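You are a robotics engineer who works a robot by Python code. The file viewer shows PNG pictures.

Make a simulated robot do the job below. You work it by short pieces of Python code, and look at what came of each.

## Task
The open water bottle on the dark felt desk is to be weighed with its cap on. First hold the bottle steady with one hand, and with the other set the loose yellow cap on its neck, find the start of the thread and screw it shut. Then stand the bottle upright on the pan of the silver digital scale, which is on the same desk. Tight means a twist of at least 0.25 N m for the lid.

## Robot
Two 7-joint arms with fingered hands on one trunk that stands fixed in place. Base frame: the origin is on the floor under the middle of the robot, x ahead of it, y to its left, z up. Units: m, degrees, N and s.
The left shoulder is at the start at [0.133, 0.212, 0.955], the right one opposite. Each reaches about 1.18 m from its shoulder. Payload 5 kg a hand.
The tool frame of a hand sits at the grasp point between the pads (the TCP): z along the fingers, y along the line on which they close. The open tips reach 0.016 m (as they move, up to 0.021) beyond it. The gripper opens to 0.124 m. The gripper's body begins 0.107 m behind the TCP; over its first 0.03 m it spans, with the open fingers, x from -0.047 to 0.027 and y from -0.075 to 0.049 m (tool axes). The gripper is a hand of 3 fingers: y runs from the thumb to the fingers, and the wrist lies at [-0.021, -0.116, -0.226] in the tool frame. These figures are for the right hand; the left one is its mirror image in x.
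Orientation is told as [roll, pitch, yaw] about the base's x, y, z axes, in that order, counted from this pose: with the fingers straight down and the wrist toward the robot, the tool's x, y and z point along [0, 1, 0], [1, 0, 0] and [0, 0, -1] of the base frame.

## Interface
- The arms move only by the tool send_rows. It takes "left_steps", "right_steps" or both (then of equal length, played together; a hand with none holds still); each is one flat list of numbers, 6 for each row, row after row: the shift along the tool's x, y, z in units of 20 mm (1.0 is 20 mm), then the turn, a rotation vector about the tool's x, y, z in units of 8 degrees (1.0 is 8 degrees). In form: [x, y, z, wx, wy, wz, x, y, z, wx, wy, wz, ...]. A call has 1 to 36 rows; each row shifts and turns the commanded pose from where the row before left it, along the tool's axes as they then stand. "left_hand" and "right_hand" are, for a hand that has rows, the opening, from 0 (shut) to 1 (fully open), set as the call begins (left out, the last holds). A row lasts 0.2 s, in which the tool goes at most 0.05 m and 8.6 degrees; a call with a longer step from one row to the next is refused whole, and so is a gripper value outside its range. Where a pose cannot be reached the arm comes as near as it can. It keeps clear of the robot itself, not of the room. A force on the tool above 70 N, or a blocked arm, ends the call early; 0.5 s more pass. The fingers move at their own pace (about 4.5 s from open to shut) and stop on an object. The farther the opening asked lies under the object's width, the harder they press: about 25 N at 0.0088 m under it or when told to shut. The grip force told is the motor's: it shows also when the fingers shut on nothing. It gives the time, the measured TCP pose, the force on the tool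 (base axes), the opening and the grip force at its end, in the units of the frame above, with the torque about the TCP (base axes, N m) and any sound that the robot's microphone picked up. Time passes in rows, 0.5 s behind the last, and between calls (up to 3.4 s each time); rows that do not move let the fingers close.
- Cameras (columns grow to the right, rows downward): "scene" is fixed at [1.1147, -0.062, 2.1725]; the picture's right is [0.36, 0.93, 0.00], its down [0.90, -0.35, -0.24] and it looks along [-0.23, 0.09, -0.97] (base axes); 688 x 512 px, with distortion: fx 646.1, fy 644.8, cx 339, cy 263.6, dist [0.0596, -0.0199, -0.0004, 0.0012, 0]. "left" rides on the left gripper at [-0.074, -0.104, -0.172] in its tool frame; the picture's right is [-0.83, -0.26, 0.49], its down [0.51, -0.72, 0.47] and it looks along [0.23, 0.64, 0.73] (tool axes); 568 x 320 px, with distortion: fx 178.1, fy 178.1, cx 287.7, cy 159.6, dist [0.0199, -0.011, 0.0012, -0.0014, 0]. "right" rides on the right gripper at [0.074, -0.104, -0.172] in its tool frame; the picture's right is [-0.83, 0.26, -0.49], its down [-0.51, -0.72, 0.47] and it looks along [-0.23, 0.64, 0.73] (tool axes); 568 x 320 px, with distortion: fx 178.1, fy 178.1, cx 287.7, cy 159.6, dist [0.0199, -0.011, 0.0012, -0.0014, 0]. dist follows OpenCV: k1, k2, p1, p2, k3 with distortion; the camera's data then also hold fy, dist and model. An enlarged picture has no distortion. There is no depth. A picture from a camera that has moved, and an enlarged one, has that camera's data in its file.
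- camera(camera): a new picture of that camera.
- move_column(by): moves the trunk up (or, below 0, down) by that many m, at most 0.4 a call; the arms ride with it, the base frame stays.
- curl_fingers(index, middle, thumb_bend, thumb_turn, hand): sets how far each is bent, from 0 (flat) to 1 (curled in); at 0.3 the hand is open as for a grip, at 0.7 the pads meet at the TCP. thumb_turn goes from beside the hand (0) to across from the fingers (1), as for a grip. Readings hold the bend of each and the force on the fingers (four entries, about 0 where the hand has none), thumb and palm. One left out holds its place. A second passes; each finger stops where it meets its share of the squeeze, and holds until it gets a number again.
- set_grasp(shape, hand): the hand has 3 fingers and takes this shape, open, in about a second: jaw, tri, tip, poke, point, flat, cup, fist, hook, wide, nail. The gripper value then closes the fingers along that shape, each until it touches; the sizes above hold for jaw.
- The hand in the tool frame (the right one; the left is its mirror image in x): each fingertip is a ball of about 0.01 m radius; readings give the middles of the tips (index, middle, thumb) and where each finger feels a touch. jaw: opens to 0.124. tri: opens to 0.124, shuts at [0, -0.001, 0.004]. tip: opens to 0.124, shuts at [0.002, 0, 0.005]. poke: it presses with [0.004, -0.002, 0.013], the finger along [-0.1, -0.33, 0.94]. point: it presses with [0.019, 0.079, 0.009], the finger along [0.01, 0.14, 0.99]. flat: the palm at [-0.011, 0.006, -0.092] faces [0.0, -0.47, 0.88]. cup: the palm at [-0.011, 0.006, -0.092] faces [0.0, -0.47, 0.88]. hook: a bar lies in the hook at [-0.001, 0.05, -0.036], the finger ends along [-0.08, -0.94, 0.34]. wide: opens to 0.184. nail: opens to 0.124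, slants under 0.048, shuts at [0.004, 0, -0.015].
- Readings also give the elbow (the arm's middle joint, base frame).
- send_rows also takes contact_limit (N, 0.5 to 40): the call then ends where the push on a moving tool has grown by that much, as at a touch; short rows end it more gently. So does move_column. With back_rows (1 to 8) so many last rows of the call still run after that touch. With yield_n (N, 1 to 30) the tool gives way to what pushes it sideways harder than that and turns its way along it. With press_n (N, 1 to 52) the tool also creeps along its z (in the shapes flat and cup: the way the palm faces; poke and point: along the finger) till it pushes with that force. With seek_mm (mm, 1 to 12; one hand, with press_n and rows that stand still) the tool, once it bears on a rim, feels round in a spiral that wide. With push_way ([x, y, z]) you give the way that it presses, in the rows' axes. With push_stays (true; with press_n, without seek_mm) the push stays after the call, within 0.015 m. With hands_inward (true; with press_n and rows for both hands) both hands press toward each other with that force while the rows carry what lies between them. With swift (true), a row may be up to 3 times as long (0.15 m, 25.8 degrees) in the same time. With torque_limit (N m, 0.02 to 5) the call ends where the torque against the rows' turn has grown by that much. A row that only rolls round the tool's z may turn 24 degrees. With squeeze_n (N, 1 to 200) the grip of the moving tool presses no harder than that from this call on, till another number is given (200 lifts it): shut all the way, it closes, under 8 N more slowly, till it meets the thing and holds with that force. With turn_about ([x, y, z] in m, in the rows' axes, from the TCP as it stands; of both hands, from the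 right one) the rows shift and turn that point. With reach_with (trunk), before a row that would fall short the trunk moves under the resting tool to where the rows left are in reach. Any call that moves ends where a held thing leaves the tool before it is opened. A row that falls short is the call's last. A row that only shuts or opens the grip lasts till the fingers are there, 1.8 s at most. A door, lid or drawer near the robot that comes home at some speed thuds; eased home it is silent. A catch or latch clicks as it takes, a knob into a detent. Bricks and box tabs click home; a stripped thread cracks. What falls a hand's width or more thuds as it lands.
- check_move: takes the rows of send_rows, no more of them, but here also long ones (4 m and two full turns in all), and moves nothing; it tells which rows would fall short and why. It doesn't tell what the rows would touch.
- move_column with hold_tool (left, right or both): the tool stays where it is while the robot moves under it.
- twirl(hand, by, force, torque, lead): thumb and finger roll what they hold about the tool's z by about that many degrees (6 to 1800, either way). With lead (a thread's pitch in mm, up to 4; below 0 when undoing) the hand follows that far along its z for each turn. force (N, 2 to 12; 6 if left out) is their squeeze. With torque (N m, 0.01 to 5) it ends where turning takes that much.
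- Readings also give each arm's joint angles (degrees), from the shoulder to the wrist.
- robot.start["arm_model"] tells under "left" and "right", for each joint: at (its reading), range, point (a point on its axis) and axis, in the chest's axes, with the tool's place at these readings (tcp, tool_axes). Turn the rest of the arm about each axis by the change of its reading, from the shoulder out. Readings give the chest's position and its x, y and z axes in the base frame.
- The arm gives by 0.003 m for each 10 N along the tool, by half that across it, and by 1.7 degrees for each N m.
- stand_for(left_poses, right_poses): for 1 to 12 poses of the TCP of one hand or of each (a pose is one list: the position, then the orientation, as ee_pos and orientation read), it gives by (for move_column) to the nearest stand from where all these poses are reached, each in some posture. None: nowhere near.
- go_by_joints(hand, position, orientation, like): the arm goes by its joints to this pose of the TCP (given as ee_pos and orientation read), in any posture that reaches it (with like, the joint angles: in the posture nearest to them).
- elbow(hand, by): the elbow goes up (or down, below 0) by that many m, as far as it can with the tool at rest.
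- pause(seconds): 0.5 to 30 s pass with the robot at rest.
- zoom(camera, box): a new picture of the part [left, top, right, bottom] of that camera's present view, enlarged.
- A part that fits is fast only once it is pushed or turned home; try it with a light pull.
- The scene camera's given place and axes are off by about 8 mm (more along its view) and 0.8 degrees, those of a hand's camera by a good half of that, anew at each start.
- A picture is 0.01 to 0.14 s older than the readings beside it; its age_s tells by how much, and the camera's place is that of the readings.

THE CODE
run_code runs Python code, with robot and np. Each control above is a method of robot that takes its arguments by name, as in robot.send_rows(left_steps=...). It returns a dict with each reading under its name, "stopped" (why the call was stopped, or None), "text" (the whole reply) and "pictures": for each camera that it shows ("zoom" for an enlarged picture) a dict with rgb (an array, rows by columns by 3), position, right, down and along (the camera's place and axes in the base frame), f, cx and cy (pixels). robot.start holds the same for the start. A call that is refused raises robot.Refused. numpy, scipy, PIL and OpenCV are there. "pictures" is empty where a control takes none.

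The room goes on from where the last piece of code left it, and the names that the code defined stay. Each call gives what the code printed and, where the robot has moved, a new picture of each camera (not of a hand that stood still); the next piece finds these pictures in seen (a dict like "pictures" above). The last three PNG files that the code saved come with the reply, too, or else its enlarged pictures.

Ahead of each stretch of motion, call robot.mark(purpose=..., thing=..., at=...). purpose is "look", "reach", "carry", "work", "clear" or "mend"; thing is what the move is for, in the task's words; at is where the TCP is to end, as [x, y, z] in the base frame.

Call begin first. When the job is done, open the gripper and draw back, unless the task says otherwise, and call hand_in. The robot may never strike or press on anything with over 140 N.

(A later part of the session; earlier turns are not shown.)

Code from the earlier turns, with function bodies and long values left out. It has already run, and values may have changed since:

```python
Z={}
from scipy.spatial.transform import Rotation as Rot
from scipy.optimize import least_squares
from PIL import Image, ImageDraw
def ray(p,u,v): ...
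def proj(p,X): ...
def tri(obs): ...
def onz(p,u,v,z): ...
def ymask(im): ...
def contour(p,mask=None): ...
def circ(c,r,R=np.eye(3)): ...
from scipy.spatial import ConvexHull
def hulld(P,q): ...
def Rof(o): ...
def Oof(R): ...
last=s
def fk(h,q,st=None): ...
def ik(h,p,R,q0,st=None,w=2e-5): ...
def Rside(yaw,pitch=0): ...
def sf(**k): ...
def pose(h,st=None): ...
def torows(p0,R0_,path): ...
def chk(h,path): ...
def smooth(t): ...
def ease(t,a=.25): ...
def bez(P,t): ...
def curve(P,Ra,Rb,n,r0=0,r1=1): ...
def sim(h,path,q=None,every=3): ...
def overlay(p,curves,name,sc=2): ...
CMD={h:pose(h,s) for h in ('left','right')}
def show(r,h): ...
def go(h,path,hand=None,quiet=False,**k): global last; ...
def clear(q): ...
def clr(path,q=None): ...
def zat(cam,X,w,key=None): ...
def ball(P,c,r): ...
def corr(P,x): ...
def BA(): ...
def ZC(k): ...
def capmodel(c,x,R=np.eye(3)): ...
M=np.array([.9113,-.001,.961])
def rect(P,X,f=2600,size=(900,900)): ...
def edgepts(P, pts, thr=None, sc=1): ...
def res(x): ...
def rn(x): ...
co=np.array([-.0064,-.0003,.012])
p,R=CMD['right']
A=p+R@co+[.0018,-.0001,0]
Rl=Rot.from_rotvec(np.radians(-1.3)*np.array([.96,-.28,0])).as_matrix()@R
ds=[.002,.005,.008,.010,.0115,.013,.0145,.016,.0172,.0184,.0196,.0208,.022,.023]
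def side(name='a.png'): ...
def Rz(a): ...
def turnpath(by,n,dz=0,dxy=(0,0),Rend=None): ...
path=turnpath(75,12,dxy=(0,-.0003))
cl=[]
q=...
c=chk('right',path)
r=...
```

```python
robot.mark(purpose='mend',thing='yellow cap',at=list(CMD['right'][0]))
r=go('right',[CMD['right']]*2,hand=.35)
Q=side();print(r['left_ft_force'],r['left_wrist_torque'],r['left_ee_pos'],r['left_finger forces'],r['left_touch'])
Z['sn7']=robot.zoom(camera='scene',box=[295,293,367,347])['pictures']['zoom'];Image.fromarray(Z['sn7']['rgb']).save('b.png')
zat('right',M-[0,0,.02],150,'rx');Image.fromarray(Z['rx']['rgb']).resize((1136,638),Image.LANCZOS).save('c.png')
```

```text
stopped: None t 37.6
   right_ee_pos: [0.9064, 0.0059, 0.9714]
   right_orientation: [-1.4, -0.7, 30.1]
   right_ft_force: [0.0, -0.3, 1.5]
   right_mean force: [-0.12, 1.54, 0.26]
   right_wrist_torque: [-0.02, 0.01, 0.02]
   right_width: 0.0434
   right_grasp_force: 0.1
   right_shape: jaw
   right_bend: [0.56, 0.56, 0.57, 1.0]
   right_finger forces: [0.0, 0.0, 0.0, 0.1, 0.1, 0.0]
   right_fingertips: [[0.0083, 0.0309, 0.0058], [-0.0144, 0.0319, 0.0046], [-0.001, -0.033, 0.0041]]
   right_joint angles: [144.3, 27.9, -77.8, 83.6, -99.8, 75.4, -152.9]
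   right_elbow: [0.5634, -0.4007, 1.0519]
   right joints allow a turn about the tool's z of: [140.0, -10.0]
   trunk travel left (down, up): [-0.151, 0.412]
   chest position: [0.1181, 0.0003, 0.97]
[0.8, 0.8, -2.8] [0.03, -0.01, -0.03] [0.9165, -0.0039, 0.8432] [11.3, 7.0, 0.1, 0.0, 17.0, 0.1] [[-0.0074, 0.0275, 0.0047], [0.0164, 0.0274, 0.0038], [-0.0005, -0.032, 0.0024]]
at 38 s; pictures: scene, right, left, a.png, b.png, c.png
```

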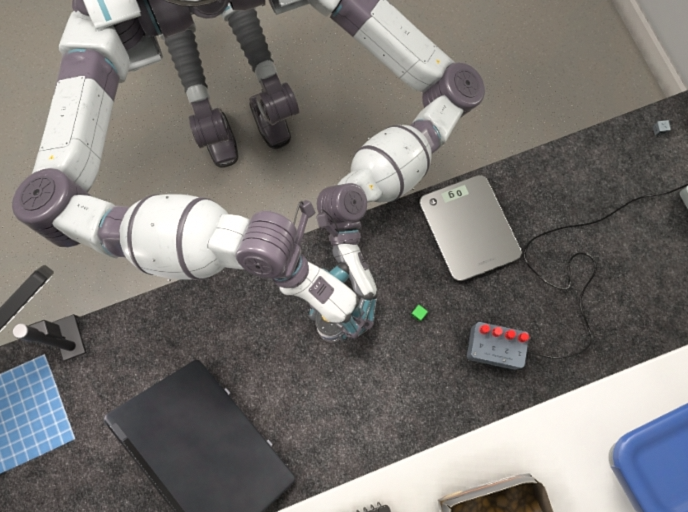

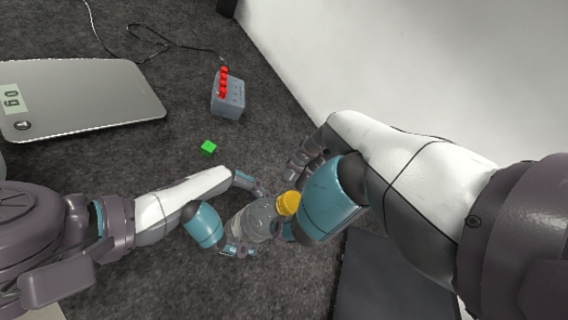

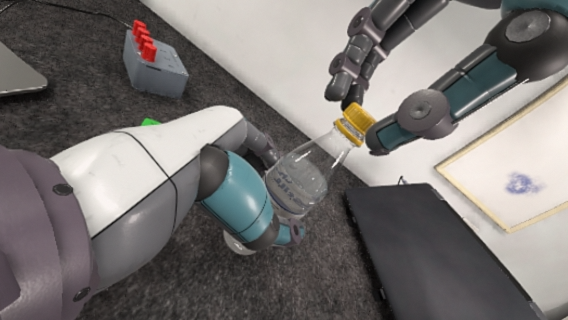

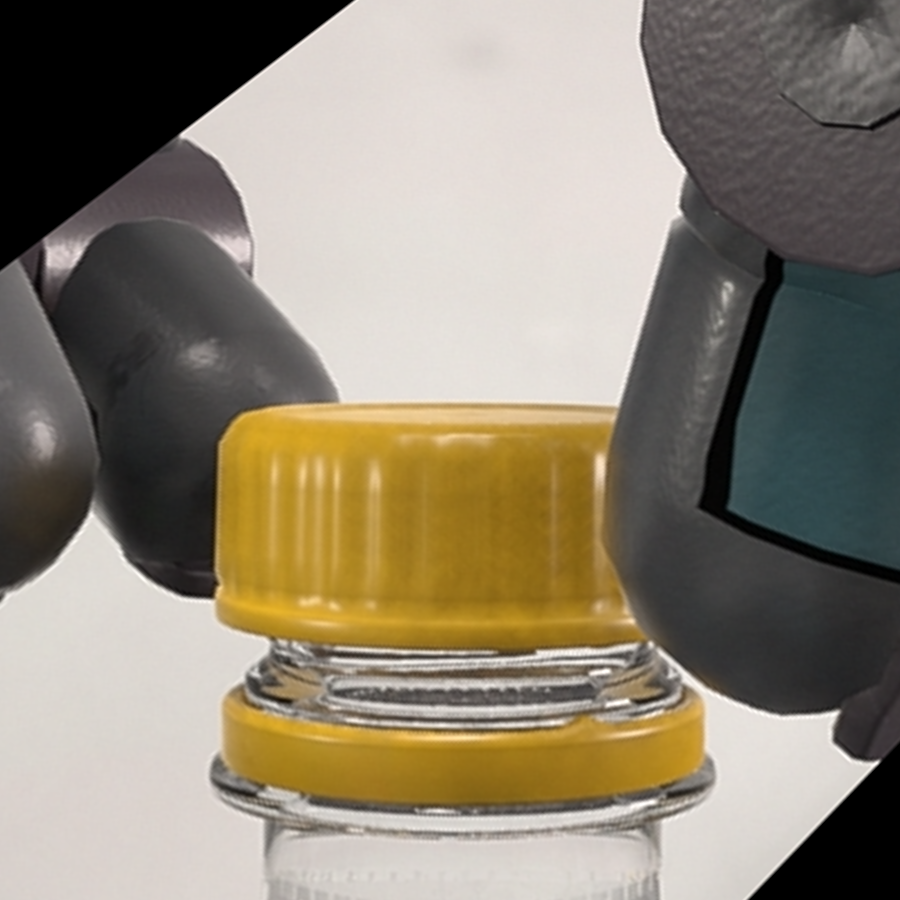

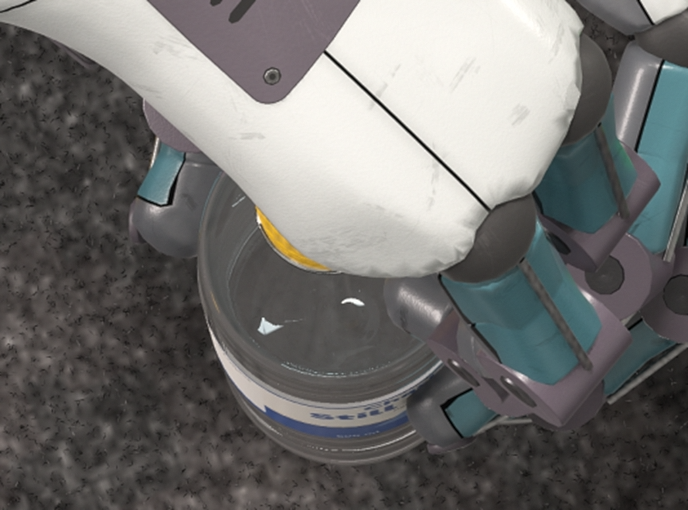

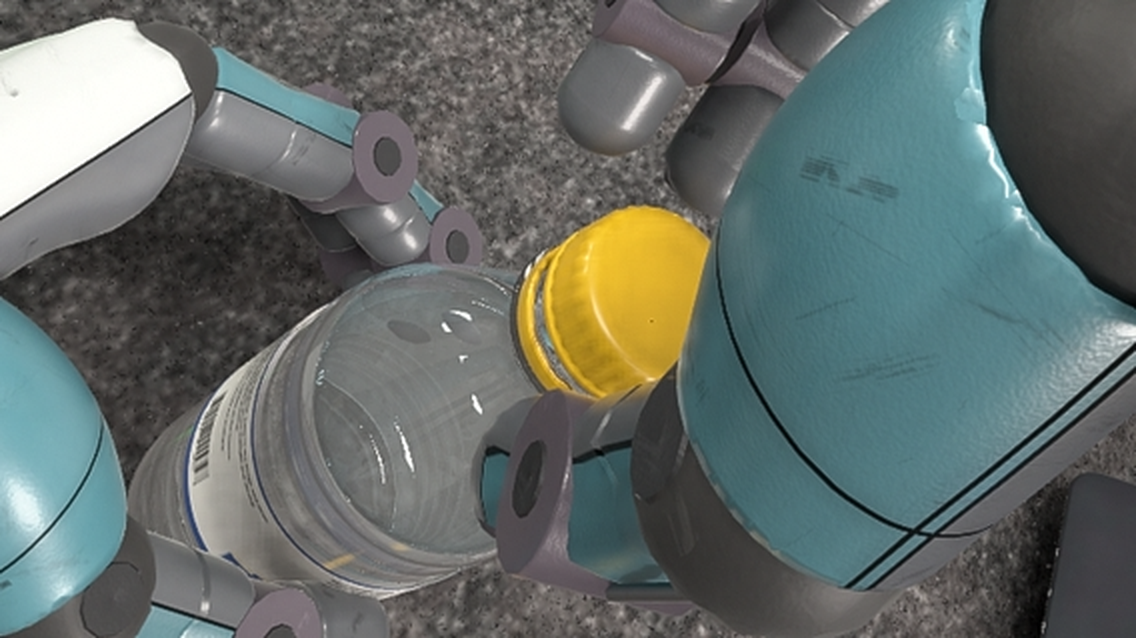

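```python
p,R=pose('right');tips=np.array(last['right_fingertips'])@R.T+p
eR=edgepts(ZC('rx'),[(585,393),(560,360),(547,320),(548,275)],sc=2)
eR=np.vstack([eR,edgepts(ZC('rx'),[(570,240),(595,218),(625,207),(660,208),(690,222),(706,236)],sc=2)])
eL=np.vstack([edgepts(Q,[(217,590),(217,520),(219,450)]),edgepts(Q,[(350,402),(450,402),(600,407)]),edgepts(Q,[(225,625),(260,634)])])
def f(x):
    m=capmodel(x,[.0153,.0153,.0127,.0025]);return np.r_[hulld(proj(Q,m),eL)/4,hulld(proj(ZC('rx'),m),eR)]
r=least_squares(f,[.911,-.001,.969],x_scale=1e-3);print(r.x,R.T@(r.x-p),r.fun.round(1));ctop=r.x
cur=[capmodel(r.x,[.0153,.0153,.0127,.0025])[::2]]+[ball(ZC('rx'),t,.0095) for t in tips]
overlay(ZC('rx'),cur,'b.png');overlay(Q,cur[:1]+[ball(Q,t,.0095) for t in tips],'a.png',1)
print('cmd',CMD['right'][0],Oof(CMD['right'][1]),'axis by cmd',CMD['right'][0]+CMD['right'][1]@co)
```

```text
[ 0.9119 -0.0028  0.9681] [-0.0102  0.0004  0.0035] [ 3.7  3.7  3.7  3.6  3.3  3.1  1.1  0.9  0.8  0.7  0.6  0.5  1.8  0.4
 -0.   0.7  0.8  0.1 -0.4 -0.9 -1.2 -1.5 -1.8 -2.1 -1.9 -1.8 -2.6 -3.
 -3.5 -3.2 -3.5 -2.9 -2.2 -1.9 -1.7 -1.3 -1.2 -0.9 -0.7]
cmd [0.9078 0.0027 0.9716] [-1.1399 -0.625  30.0062] axis by cmd [ 0.911  -0.0031  0.9597]
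at 38 s; pictures: b.png, a.png
```

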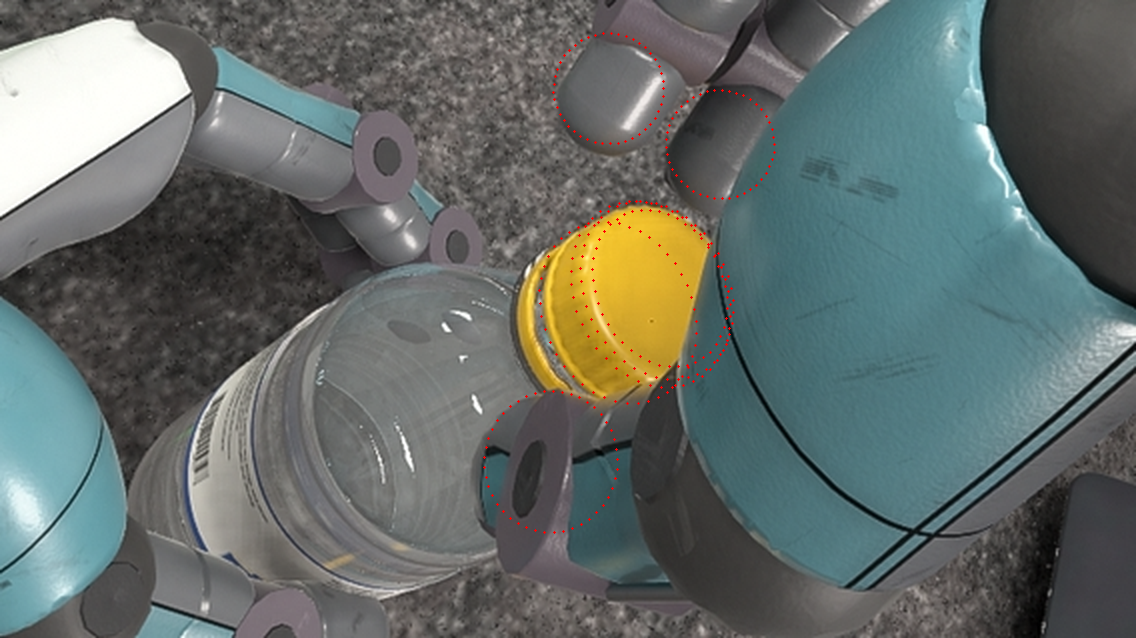

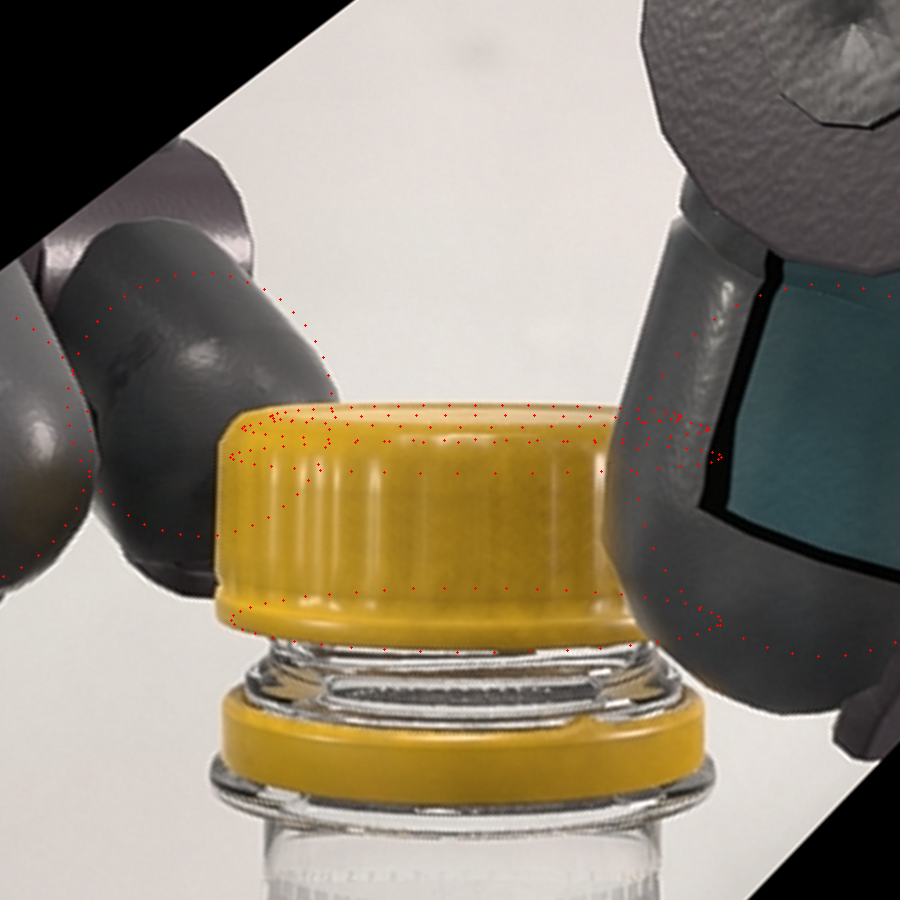

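```python
def cmdpos(h):
    p,R=pose(h);t=np.array(last[h+'_fingertips']);out=[]
    for k in range(3):
        d=np.array([1,1,1.])*(k-1)/3*.001
        c=robot.check_move(**{h+'_steps':[float(v) for v in R.T@d/.02]+[0,0,0]})
        T=np.array([v for kk,v in c.items() if 'fingertips at' in kk][0]);out.append((T-t@R.T).mean(0)-d)
    return np.mean(out,0)
for h in ('right','left'):print(h,cmdpos(h),CMD[h][0],pose(h)[0],fk(h,last[h+'_joint angles'])[0])
```

```text
right [0.9073 0.003  0.9705] [0.9078 0.0027 0.9716] [0.9064 0.0059 0.9714] [0.9063 0.0046 0.9723]
left [ 0.9159 -0.004   0.8432] [ 0.915  -0.005   0.8426] [ 0.9165 -0.0039  0.8432] [ 0.9163 -0.0033  0.8443]
at 38 s; pictures: scene
```

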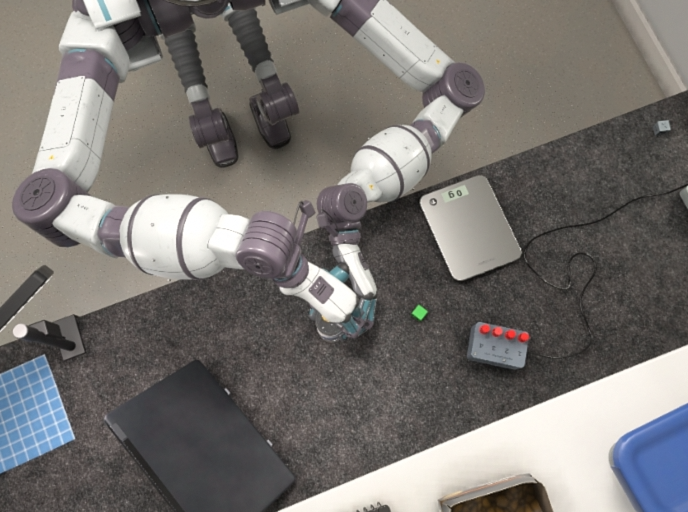

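```python
CMD['right']=(np.array([.9073,.003,.9705]),CMD['right'][1])
R30=Rof([0,0,30]);p,R=CMD['right'];t=p-.0065*R30[:,0]+[0,0,-.0005]
robot.mark(purpose='mend',thing='yellow cap',at=list(t))
r=go('right',curve([p,t],R,R30,3))
def capin(zt,name='b.png'):
    # cap centre in the tool frame from the right camera, for a given depth of its top
    zat('right',M,130,'rx');P=ZC('rx');p,R=pose('right')
    from scipy.ndimage import map_coordinates,gaussian_filter
    im=P['rgb'].astype(float);Y=gaussian_filter(((im[...,0]-im[...,2])>70).astype(float),1.)
    best=None
    for x in np.arange(-.016,.0081,.0003):
        for y in np.arange(-.007,.0061,.0003):
            c=p+R@[x,y,zt];uv=proj(P,capmodel(c,[.0153,.0153,.0127,.0025])[::2]);H=uv[ConvexHull(uv).vertices];m=H.mean(0);n=(H-m)/np.linalg.norm(H-m,axis=1)[:,None]
            w=np.linalg.norm(np.roll(H,1,0)-np.roll(H,-1,0),axis=1)
            sc=w@(map_coordinates(Y,(H-2*n).T[::-1],order=1)-map_coordinates(Y,(H+2*n).T[::-1],order=1))
            if best is None or sc>best[0]:best=(sc,x,y,c)
    overlay(P,[capmodel(best[3],[.0153,.0153,.0127,.0025])[::3]],name);print('cap in tool (camera)',np.round(best[1:3],4));return best[1:3]
Q=side();capin(.0007)
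```

```text
stopped: None t 38.5
   right_ee_pos: [0.9114, -0.0031, 0.9692]
   right_orientation: [0.0, -0.2, 30.1]
   right_ft_force: [0.6, -0.7, -0.2]
   right_wrist_torque: [0.0, -0.04, 0.03]
   right_width: 0.044
   right_grasp_force: 0.1
   right_shape: jaw
   right_bend: [0.56, 0.56, 0.57, 1.0]
   right_finger forces: [0.0, 0.1, 0.0, 0.0, 0.0, 0.0]
   right_fingertips: [[0.0083, 0.0309, 0.0058], [-0.0144, 0.0319, 0.0046], [-0.001, -0.033, 0.0041]]
   right_joint angles: [143.8, 28.3, -77.3, 82.4, -98.5, 75.3, -154.2]
   right_elbow: [0.5625, -0.4063, 1.0467]
   right joints allow a turn about the tool's z of: [140.0, -10.0]
   trunk travel left (down, up): [-0.151, 0.412]
   chest position: [0.1181, 0.0004, 0.97]
cap in tool (camera) [ 0.0002 -0.0019]
at 39 s; pictures: scene, right, a.png, b.png
```

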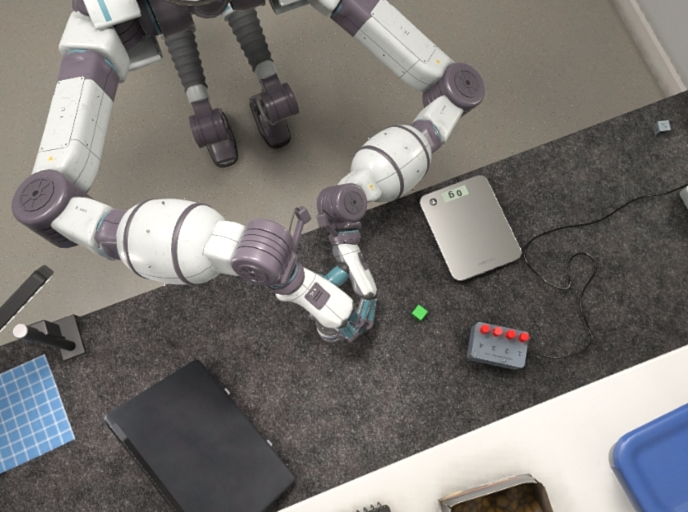

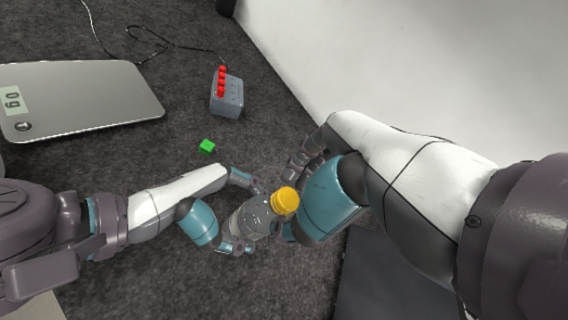

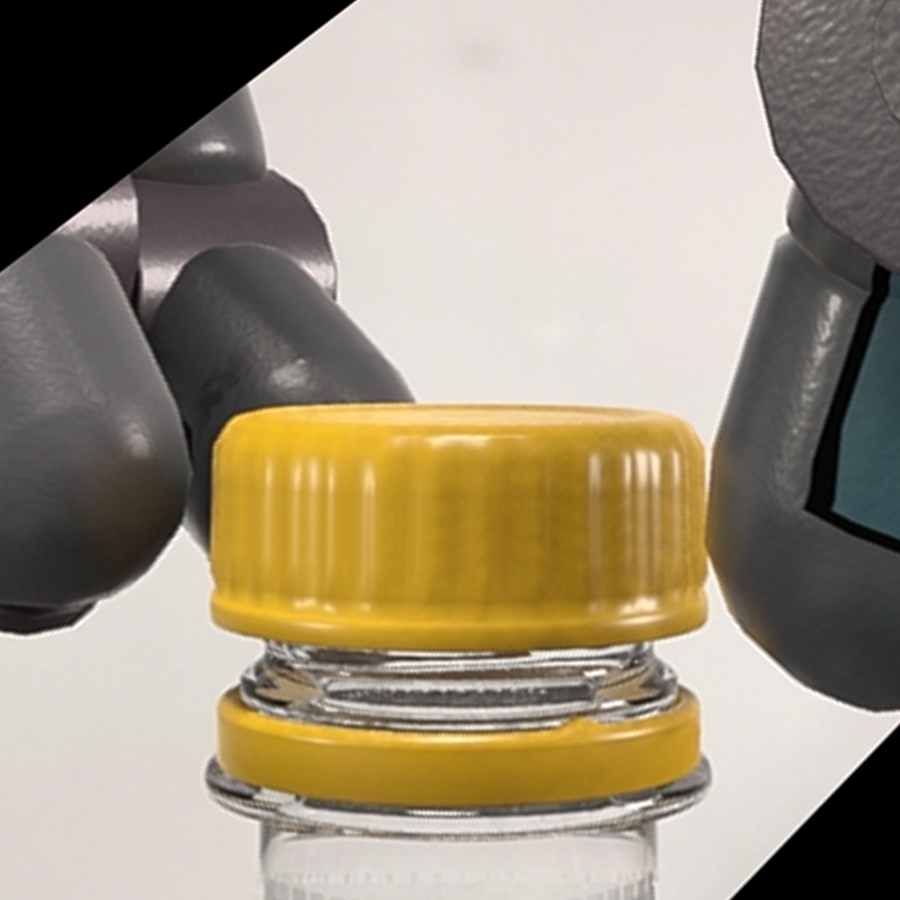

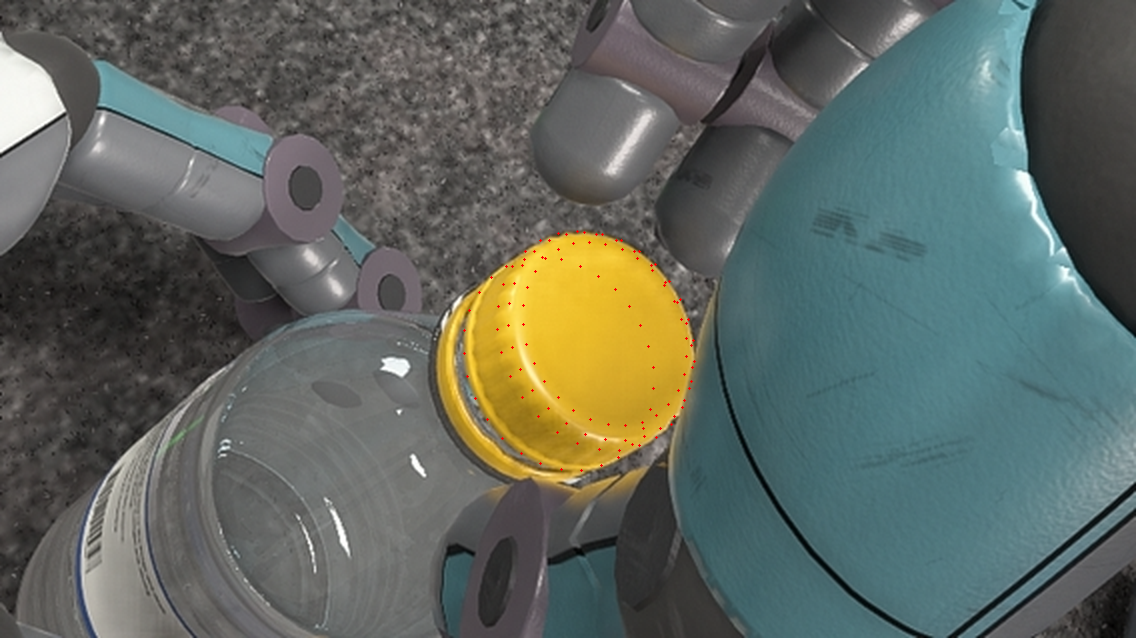

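```python
p,R=CMD['right'];t=p+.001*R[:,0]
robot.mark(purpose='work',thing='yellow cap',at=list(t))
r=go('right',[(t,R)]*3,hand=0,squeeze_n=15)
def ctr(r):
    T=np.array(r['right_fingertips'])[:,:2];A_=2*(T[1:]-T[0]);b=(T[1:]**2).sum(1)-(T[0]**2).sum();c=np.linalg.solve(A_,b);return c,np.linalg.norm(T[0]-c)
def lf(r):print('left',r['left_ee_pos'],r['left_ft_force'],r.get('left_mean force'),r['left_wrist_torque'],r['left_finger forces'])
print(ctr(r));lf(r);Q=side()
```

```text
stopped: None t 39.6
   right_ee_pos: [0.9099, -0.0018, 0.9716]
   right_orientation: [-0.1, -0.3, 30.1]
   right_ft_force: [0.9, 0.0, -0.1]
   right_mean force: [0.24, 0.17, 0.28]
   right_wrist_torque: [0.01, 0.02, 0.0]
   right_width: 0.025
   right_grasp_force: 8.4
   right_shape: jaw
   right_bend: [0.62, 0.63, 0.62, 1.0]
   right_finger forces: [0.8, 1.2, 0.0, 0.1, 1.5, 0.0]
   right_fingertips: [[0.0074, 0.0228, 0.0052], [-0.016, 0.0201, 0.0043], [-0.0003, -0.0235, 0.0038]]
   right_touch: [[0.0058, 0.0147, 0.0047], [-0.0105, 0.0139, 0.0045], [-0.0011, -0.0145, 0.0039]]
   right_joint angles: [143.8, 28.2, -77.3, 82.5, -98.6, 75.3, -154.0]
   right_elbow: [0.5625, -0.4063, 1.0467]
   right joints allow a turn about the tool's z of: [140.0, -10.0]
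   trunk travel left (down, up): [-0.151, 0.412]
   chest position: [0.118, 0.0003, 0.97]
(array([-0.0019,  0.0006]), np.float64(0.02410696483684019))
left [0.9162, -0.0042, 0.8432] [0.1, -0.9, -2.9] [0.24, 0.28, -2.64] [0.02, -0.06, -0.03] [10.8, 6.8, 0.0, 0.0, 17.3, 0.0]
at 40 s; pictures: scene, right, a.png
```

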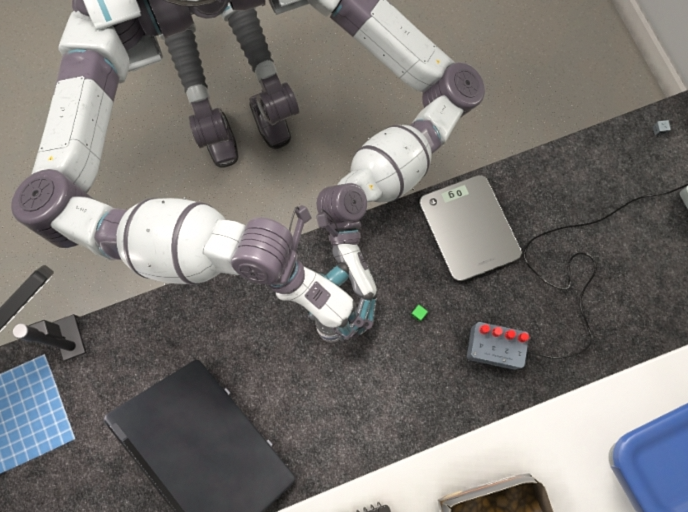

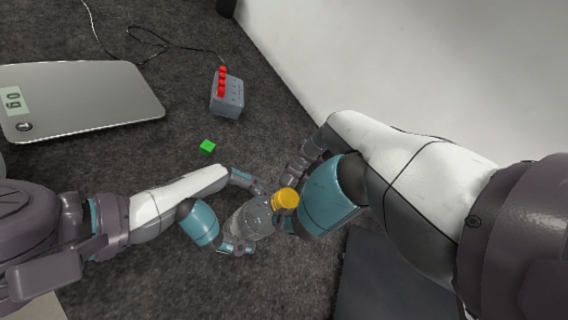

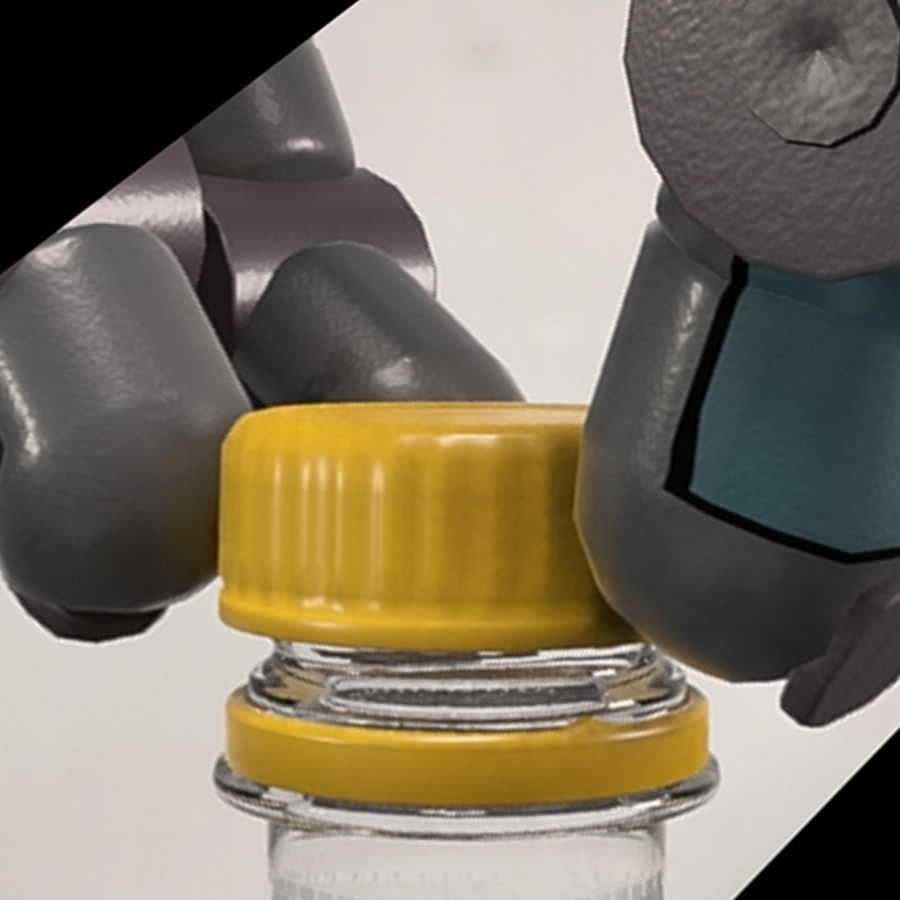

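```python
co=np.array([-.0024,.0004,.005])
p,R=CMD['right'];keep=CMD['right']
CMD['right']=(p-[0,0,.0008],R);path=[(p,R),CMD['right']]+turnpath(-110,24,dz=-.0011);CMD['right']=keep
c=chk('right',path);print(c['text'])
if 'every row is in reach' in c['text']:
    robot.mark(purpose='work',thing='yellow cap',at=list(path[-1][0]))
    r=go('right',path,torque_limit=.25,contact_limit=9)
    print(ctr(r),CMD['right'][0]);lf(r);Q=side()
```

```text
every row is in reach
right fingertips at the last pose, as now bent (base frame): [[0.925, -0.024, 0.961], [0.901, -0.026, 0.961], [0.909, 0.021, 0.962]]
stopped: None t 45.0
   right_ee_pos: [0.9129, -0.0034, 0.9687]
   right_orientation: [0.0, 0.2, -79.8]
   right_ft_force: [-0.4, 0.5, 1.1]
   right_wrist_torque: [0.05, 0.04, 0.03]
   right_width: 0.024
   right_grasp_force: 15.1
   right_shape: jaw
   right_bend: [0.62, 0.63, 0.63, 1.0]
   right_finger forces: [8.3, 4.9, 0.0, 0.1, 13.0, 0.1]
   right_fingertips: [[0.0087, 0.0231, 0.004], [-0.0152, 0.0206, 0.0047], [0.0011, -0.0211, 0.0034]]
   right_touch: [[0.0059, 0.0178, 0.0045], [-0.0109, 0.0147, 0.0042], [-0.0006, -0.0136, 0.0023]]
   right_joint angles: [158.3, 4.6, -105.3, 58.2, -91.9, 115.6, -57.0]
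   right_elbow: [0.5686, -0.2175, 1.1546]
   right joints allow a turn about the tool's z of: [30.0, -120.0]
   trunk travel left (down, up): [-0.151, 0.412]
   chest position: [0.1178, 0.001, 0.9692]
(array([-0.0012,  0.002 ]), np.float64(0.02325701677761358)) [ 0.9139 -0.0028  0.9681]
left [0.916, -0.0042, 0.8436] [-1.6, -1.1, -1.3] None [0.07, -0.02, -0.01] [9.4, 7.1, 0.0, 0.0, 16.9, 0.1]
at 45 s; pictures: scene, right, a.png
```

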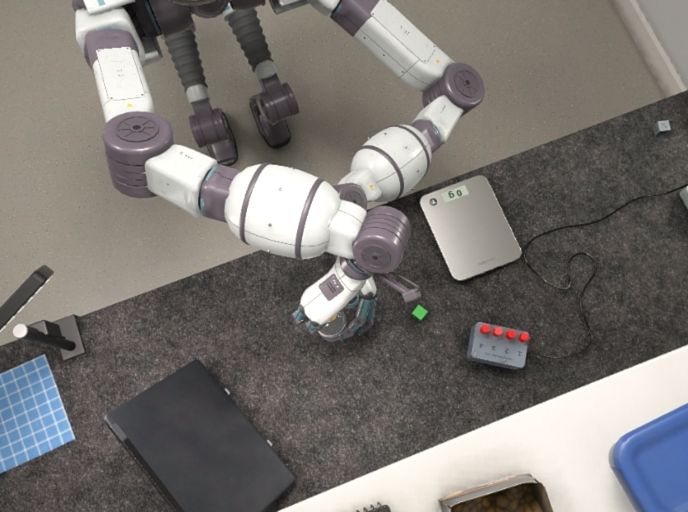

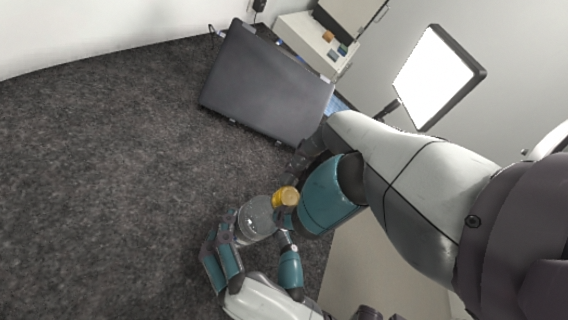

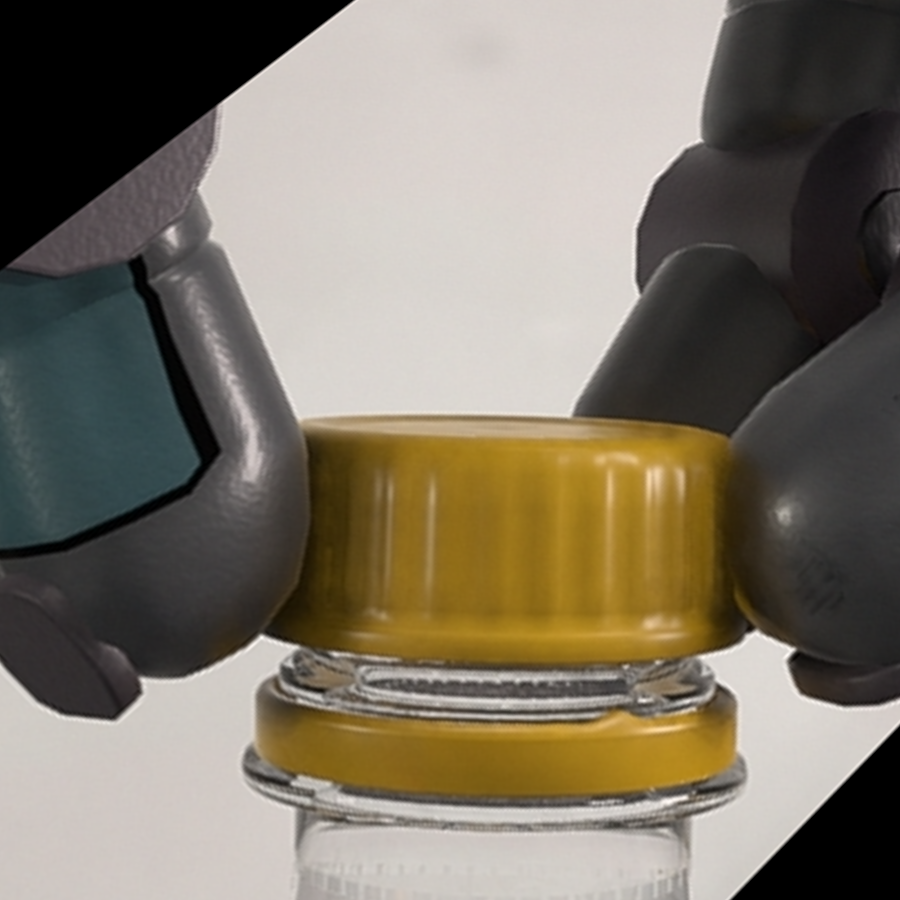

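```python
print('lamp',tri([('lamp',135,140),(seen['right'],487,72)]),tri([('lamp',175,132),(seen['right'],422,132)]))
def windback(by,dz=0,dxy=(0,0)):
    path=[CMD['right']]+turnpath(by,max(6,int(abs(by)/7)),dz=dz,dxy=dxy)
    robot.mark(purpose='work',thing='yellow cap',at=list(path[-1][0]))
    r=go('right',path,hand=.35,quiet=True)
    print('back',r['stopped'],r['right_ee_pos'],CMD['right'][0],r['right_orientation'],r['right_ft_force'],r['right_finger forces'],r['right_joint angles'],r['right_elbow']);lf(r)
    return r
r=windback(110,dz=.0005,dxy=(0,.0003))
Q=side();capin(.0007)
```

```text
lamp (array([ 0.7154, -0.4235,  1.1577]), array([0.0013, 0.0013])) (array([ 0.6477, -0.4631,  0.9823]), array([0.0008, 0.0008]))
back None [0.9085, -0.0021, 0.9681] [ 0.9101 -0.0015  0.9686] [-0.1, 0.0, 30.1] [-0.7, -0.5, -0.2] [0.0, 0.0, 0.0, 0.0, 0.0, 0.0] [148.4, 28.9, -84.8, 82.6, -93.8, 70.8, -153.5] [0.5499, -0.4103, 1.0764]
left [0.9164, -0.004, 0.8433] [-0.2, -0.3, -2.3] None [-0.05, 0.0, 0.01] [10.5, 6.9, 0.1, 0.1, 16.5, 0.0]
cap in tool (camera) [-0.0028 -0.0007]
at 50 s; pictures: scene, right, a.png, b.png
```

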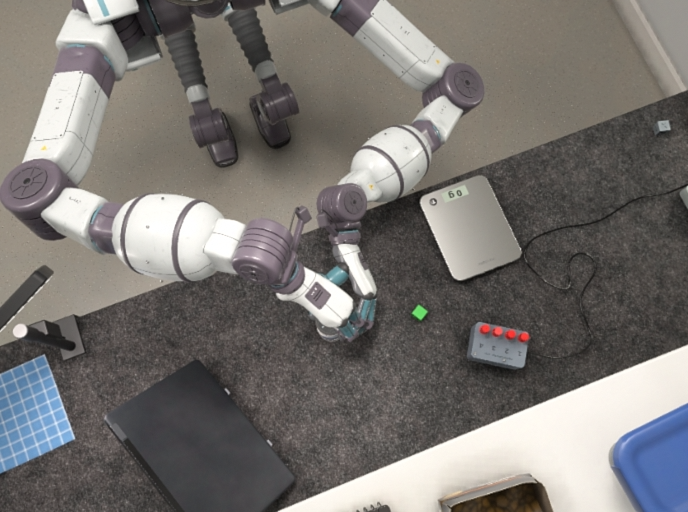

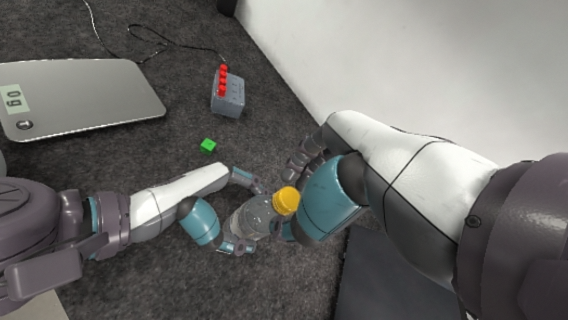

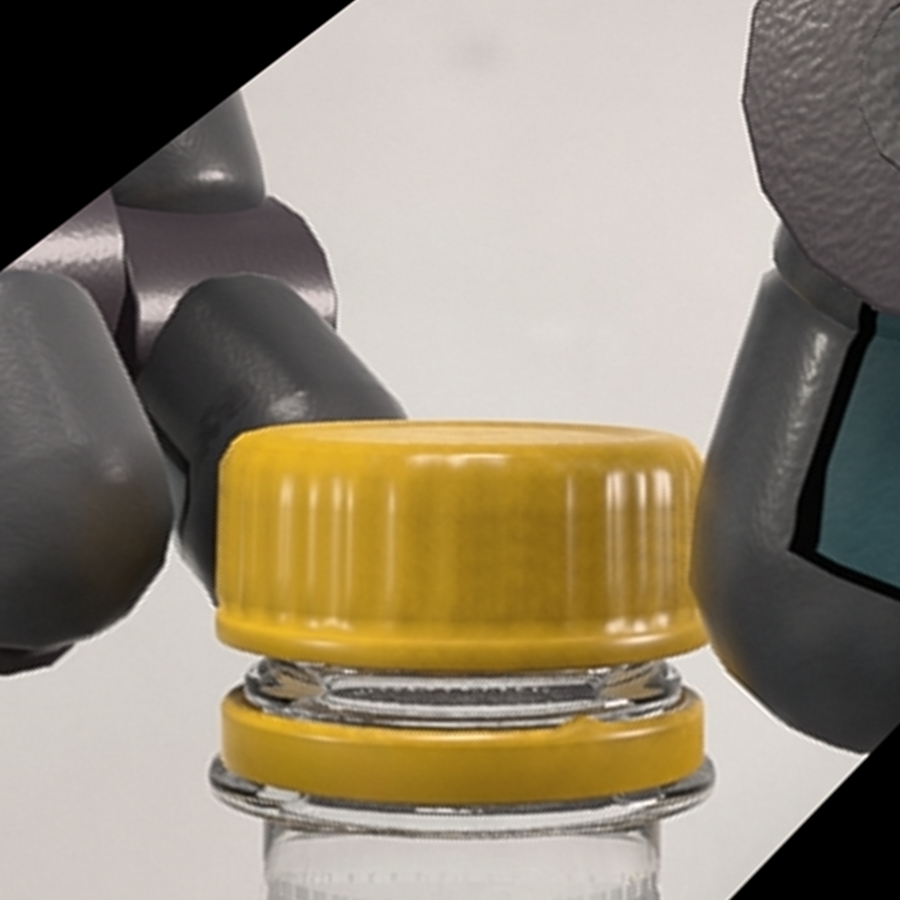

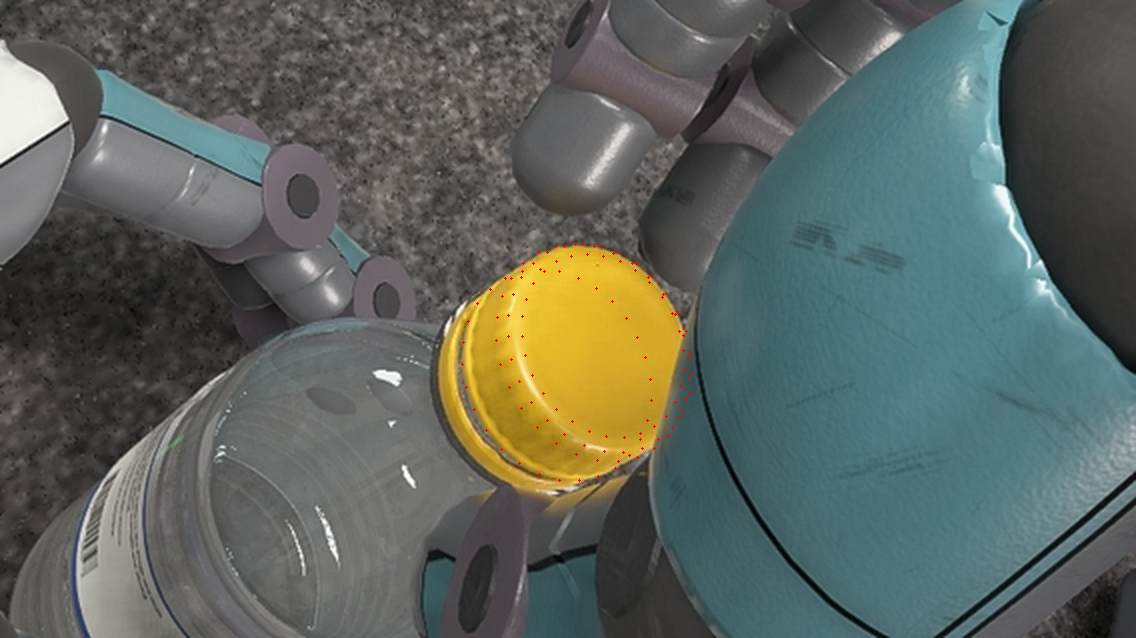

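```python
LP=np.array([a*(1-t)+b*t+np.array([.047,-.082,0])*k for a,b in [(np.array([.638,-.47,.985]),np.array([.708,-.428,1.16])),(np.array([.654,-.46,.978]),np.array([.722,-.419,1.155]))] for t in np.linspace(0,1,8) for k in (0,.5,1)])
print('lamp clearance',clear(last['right_joint angles']))
def stroke(by=-110,n=21,sq=18,tl=.3,dxy=(.0004,.0008),pre=.0003):
    p,R=CMD['right']
    robot.mark(purpose='work',thing='yellow cap',at=list(turnpath(by,n)[-1][0]))
    r=go('right',[(p,R)]*3,hand=0,squeeze_n=sq,quiet=True)
    c,_=ctr(r);print('grip',c,r['right_finger forces'],r['right_ft_force'])
    if not(-.0058<c[0]<.001):print('off centre');return r
    CMD['right']=(p-[0,0,pre],R);path=turnpath(by,n,dz=by/360*.0034,dxy=dxy);CMD['right']=(p,R)
    r=go('right',path,torque_limit=tl,contact_limit=10)
    print(ctr(r),CMD['right'][0]);lf(r);return r
r=stroke();Q=side()
```

```text
lamp clearance 0.0655718260852498
grip [-0.0033  0.0016] [7.5, 4.3, 0.0, 0.0, 11.0, 0.0] [-0.4, 0.4, -0.5]
stopped: None t 56.1
   right_ee_pos: [0.9145, -0.0028, 0.9653]
   right_orientation: [0.1, 0.0, -80.2]
   right_ft_force: [0.0, 0.6, 0.4]
   right_wrist_torque: [0.04, 0.02, 0.02]
   right_width: 0.0233
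   right_grasp_force: 13.0
   right_shape: jaw
   right_bend: [0.63, 0.63, 0.62, 1.0]
   right_finger forces: [8.5, 4.8, 0.0, 0.0, 11.7, 0.0]
   right_fingertips: [[0.0076, 0.02, 0.0056], [-0.016, 0.0203, 0.005], [0.0, -0.0211, 0.003]]
   right_touch: [[0.0036, 0.0151, 0.004], [-0.0113, 0.0145, 0.0037], [-0.0023, -0.0149, 0.003]]
   right_joint angles: [158.5, 4.2, -106.3, 57.9, -91.3, 115.2, -56.8]
   right_elbow: [0.5711, -0.2082, 1.1547]
   right joints allow a turn about the tool's z of: [30.0, -120.0]
   trunk travel left (down, up): [-0.151, 0.412]
   chest position: [0.1182, 0.0008, 0.969]
(array([-0.0044,  0.001 ]), np.float64(0.022517233749671395)) [ 0.9143 -0.0017  0.9673]
left [0.9162, -0.004, 0.8434] [-0.9, -0.1, -1.6] None [0.03, -0.04, -0.03] [9.9, 7.1, 0.0, 0.0, 15.4, 0.0]
at 56 s; pictures: scene, right, a.png
```

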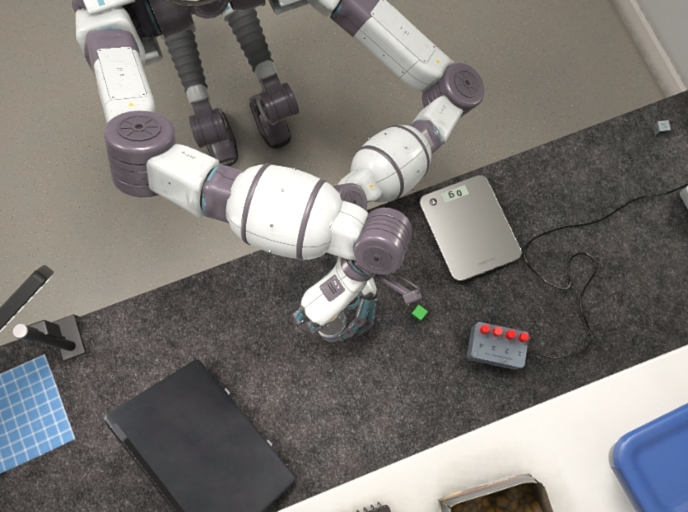

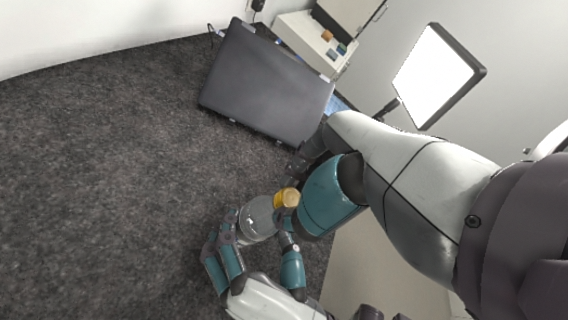

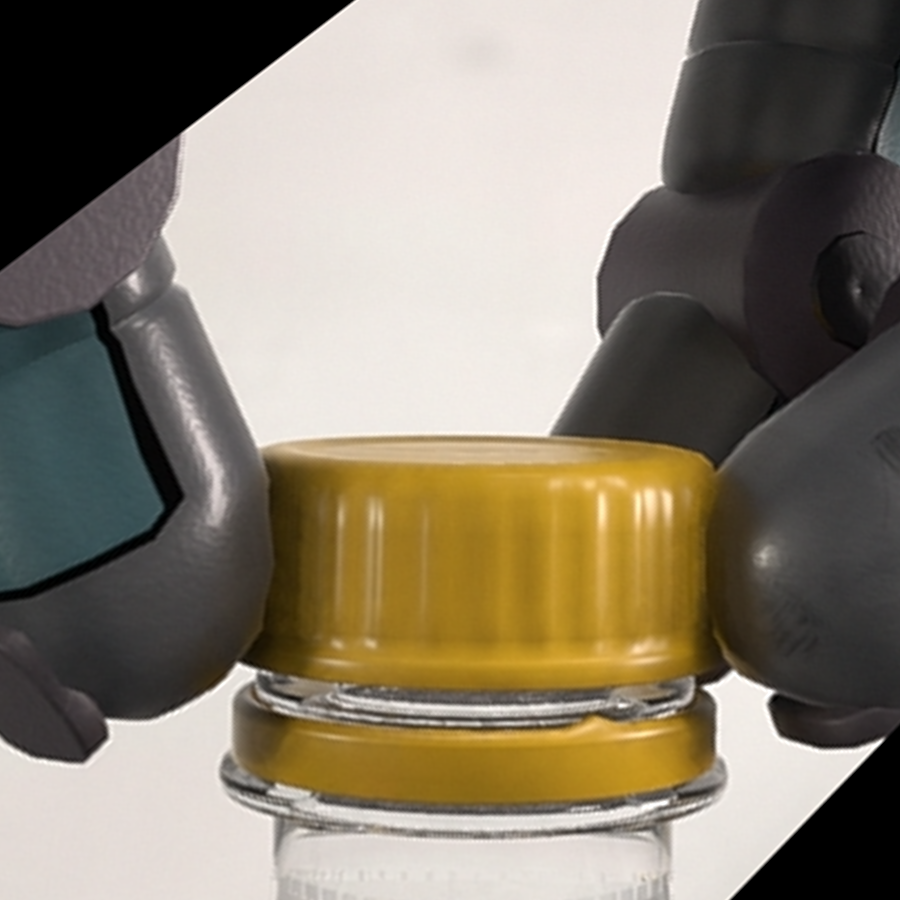

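```python
r=windback(110,dz=.0009,dxy=(0,-.001))
if not r['stopped']:
    r=stroke(sq=25,tl=.33,n=24,dxy=(0,.001),pre=.0002)
Q=side()
```

```text
back None [0.9093, -0.0024, 0.9668] [ 0.9104 -0.0017  0.9682] [-0.4, 0.0, 30.3] [-0.3, 0.5, 0.5] [0.1, 0.1, 0.0, 0.1, 0.0, 0.1] [148.5, 28.8, -84.8, 82.5, -93.9, 70.9, -153.8] [0.5528, -0.4119, 1.0736]
left [0.9162, -0.004, 0.8432] [-1.6, 1.1, -3.2] None [0.01, -0.03, 0.05] [10.4, 6.5, 0.0, 0.1, 15.3, 0.1]
grip [-0.0033  0.0008] [10.6, 4.2, 0.0, 0.1, 14.1, 0.0] [2.1, 1.1, -0.5]
stopped: stopped in row 16 (right hand): the torque grew by the amount asked; the commanded pose is now the measured one t 67.9
   right_ee_pos: [0.9121, -0.0005, 0.9654]
   right_orientation: [0.5, 0.1, -42.0]
   right_ft_force: [-0.2, 1.0, -0.7]
   right_wrist_torque: [0.03, -0.02, 0.3]
   right_width: 0.0217
   right_grasp_force: 25.3
   right_shape: jaw
   right_bend: [0.65, 0.63, 0.62, 1.0]
   right_finger forces: [19.1, 9.0, 0.0, 0.0, 21.2, 0.0]
   right_fingertips: [[0.0094, 0.0191, 0.0037], [-0.0148, 0.0192, 0.0053], [0.0003, -0.0218, 0.0037]]
   right_touch: [[0.0039, 0.0133, 0.0043], [-0.012, 0.0152, 0.0028], [-0.0006, -0.0139, 0.0027]]
   right_joint angles: [156.1, 15.6, -96.1, 76.3, -105.1, 101.8, -83.1]
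   right_elbow: [0.5674, -0.3049, 1.1367]
   right joints allow a turn about the tool's z of: [60.0, -80.0]
   trunk travel left (down, up): [-0.149, 0.415]
   chest position: [0.1202, 0.0008, 0.9658]
   stopped in row 16 (right hand): the torque grew by the amount asked; the commanded pose is now the measured one
(array([-0.0028,  0.0003]), np.float64(0.0223599413680729)) [ 0.9121 -0.0005  0.9654]
left [0.9155, -0.0061, 0.8434] [1.3, -1.4, -0.8] None [0.05, -0.04, -0.3] [8.5, 7.4, 0.0, 0.0, 13.6, 0.0]
at 68 s; pictures: scene, right, a.png
```

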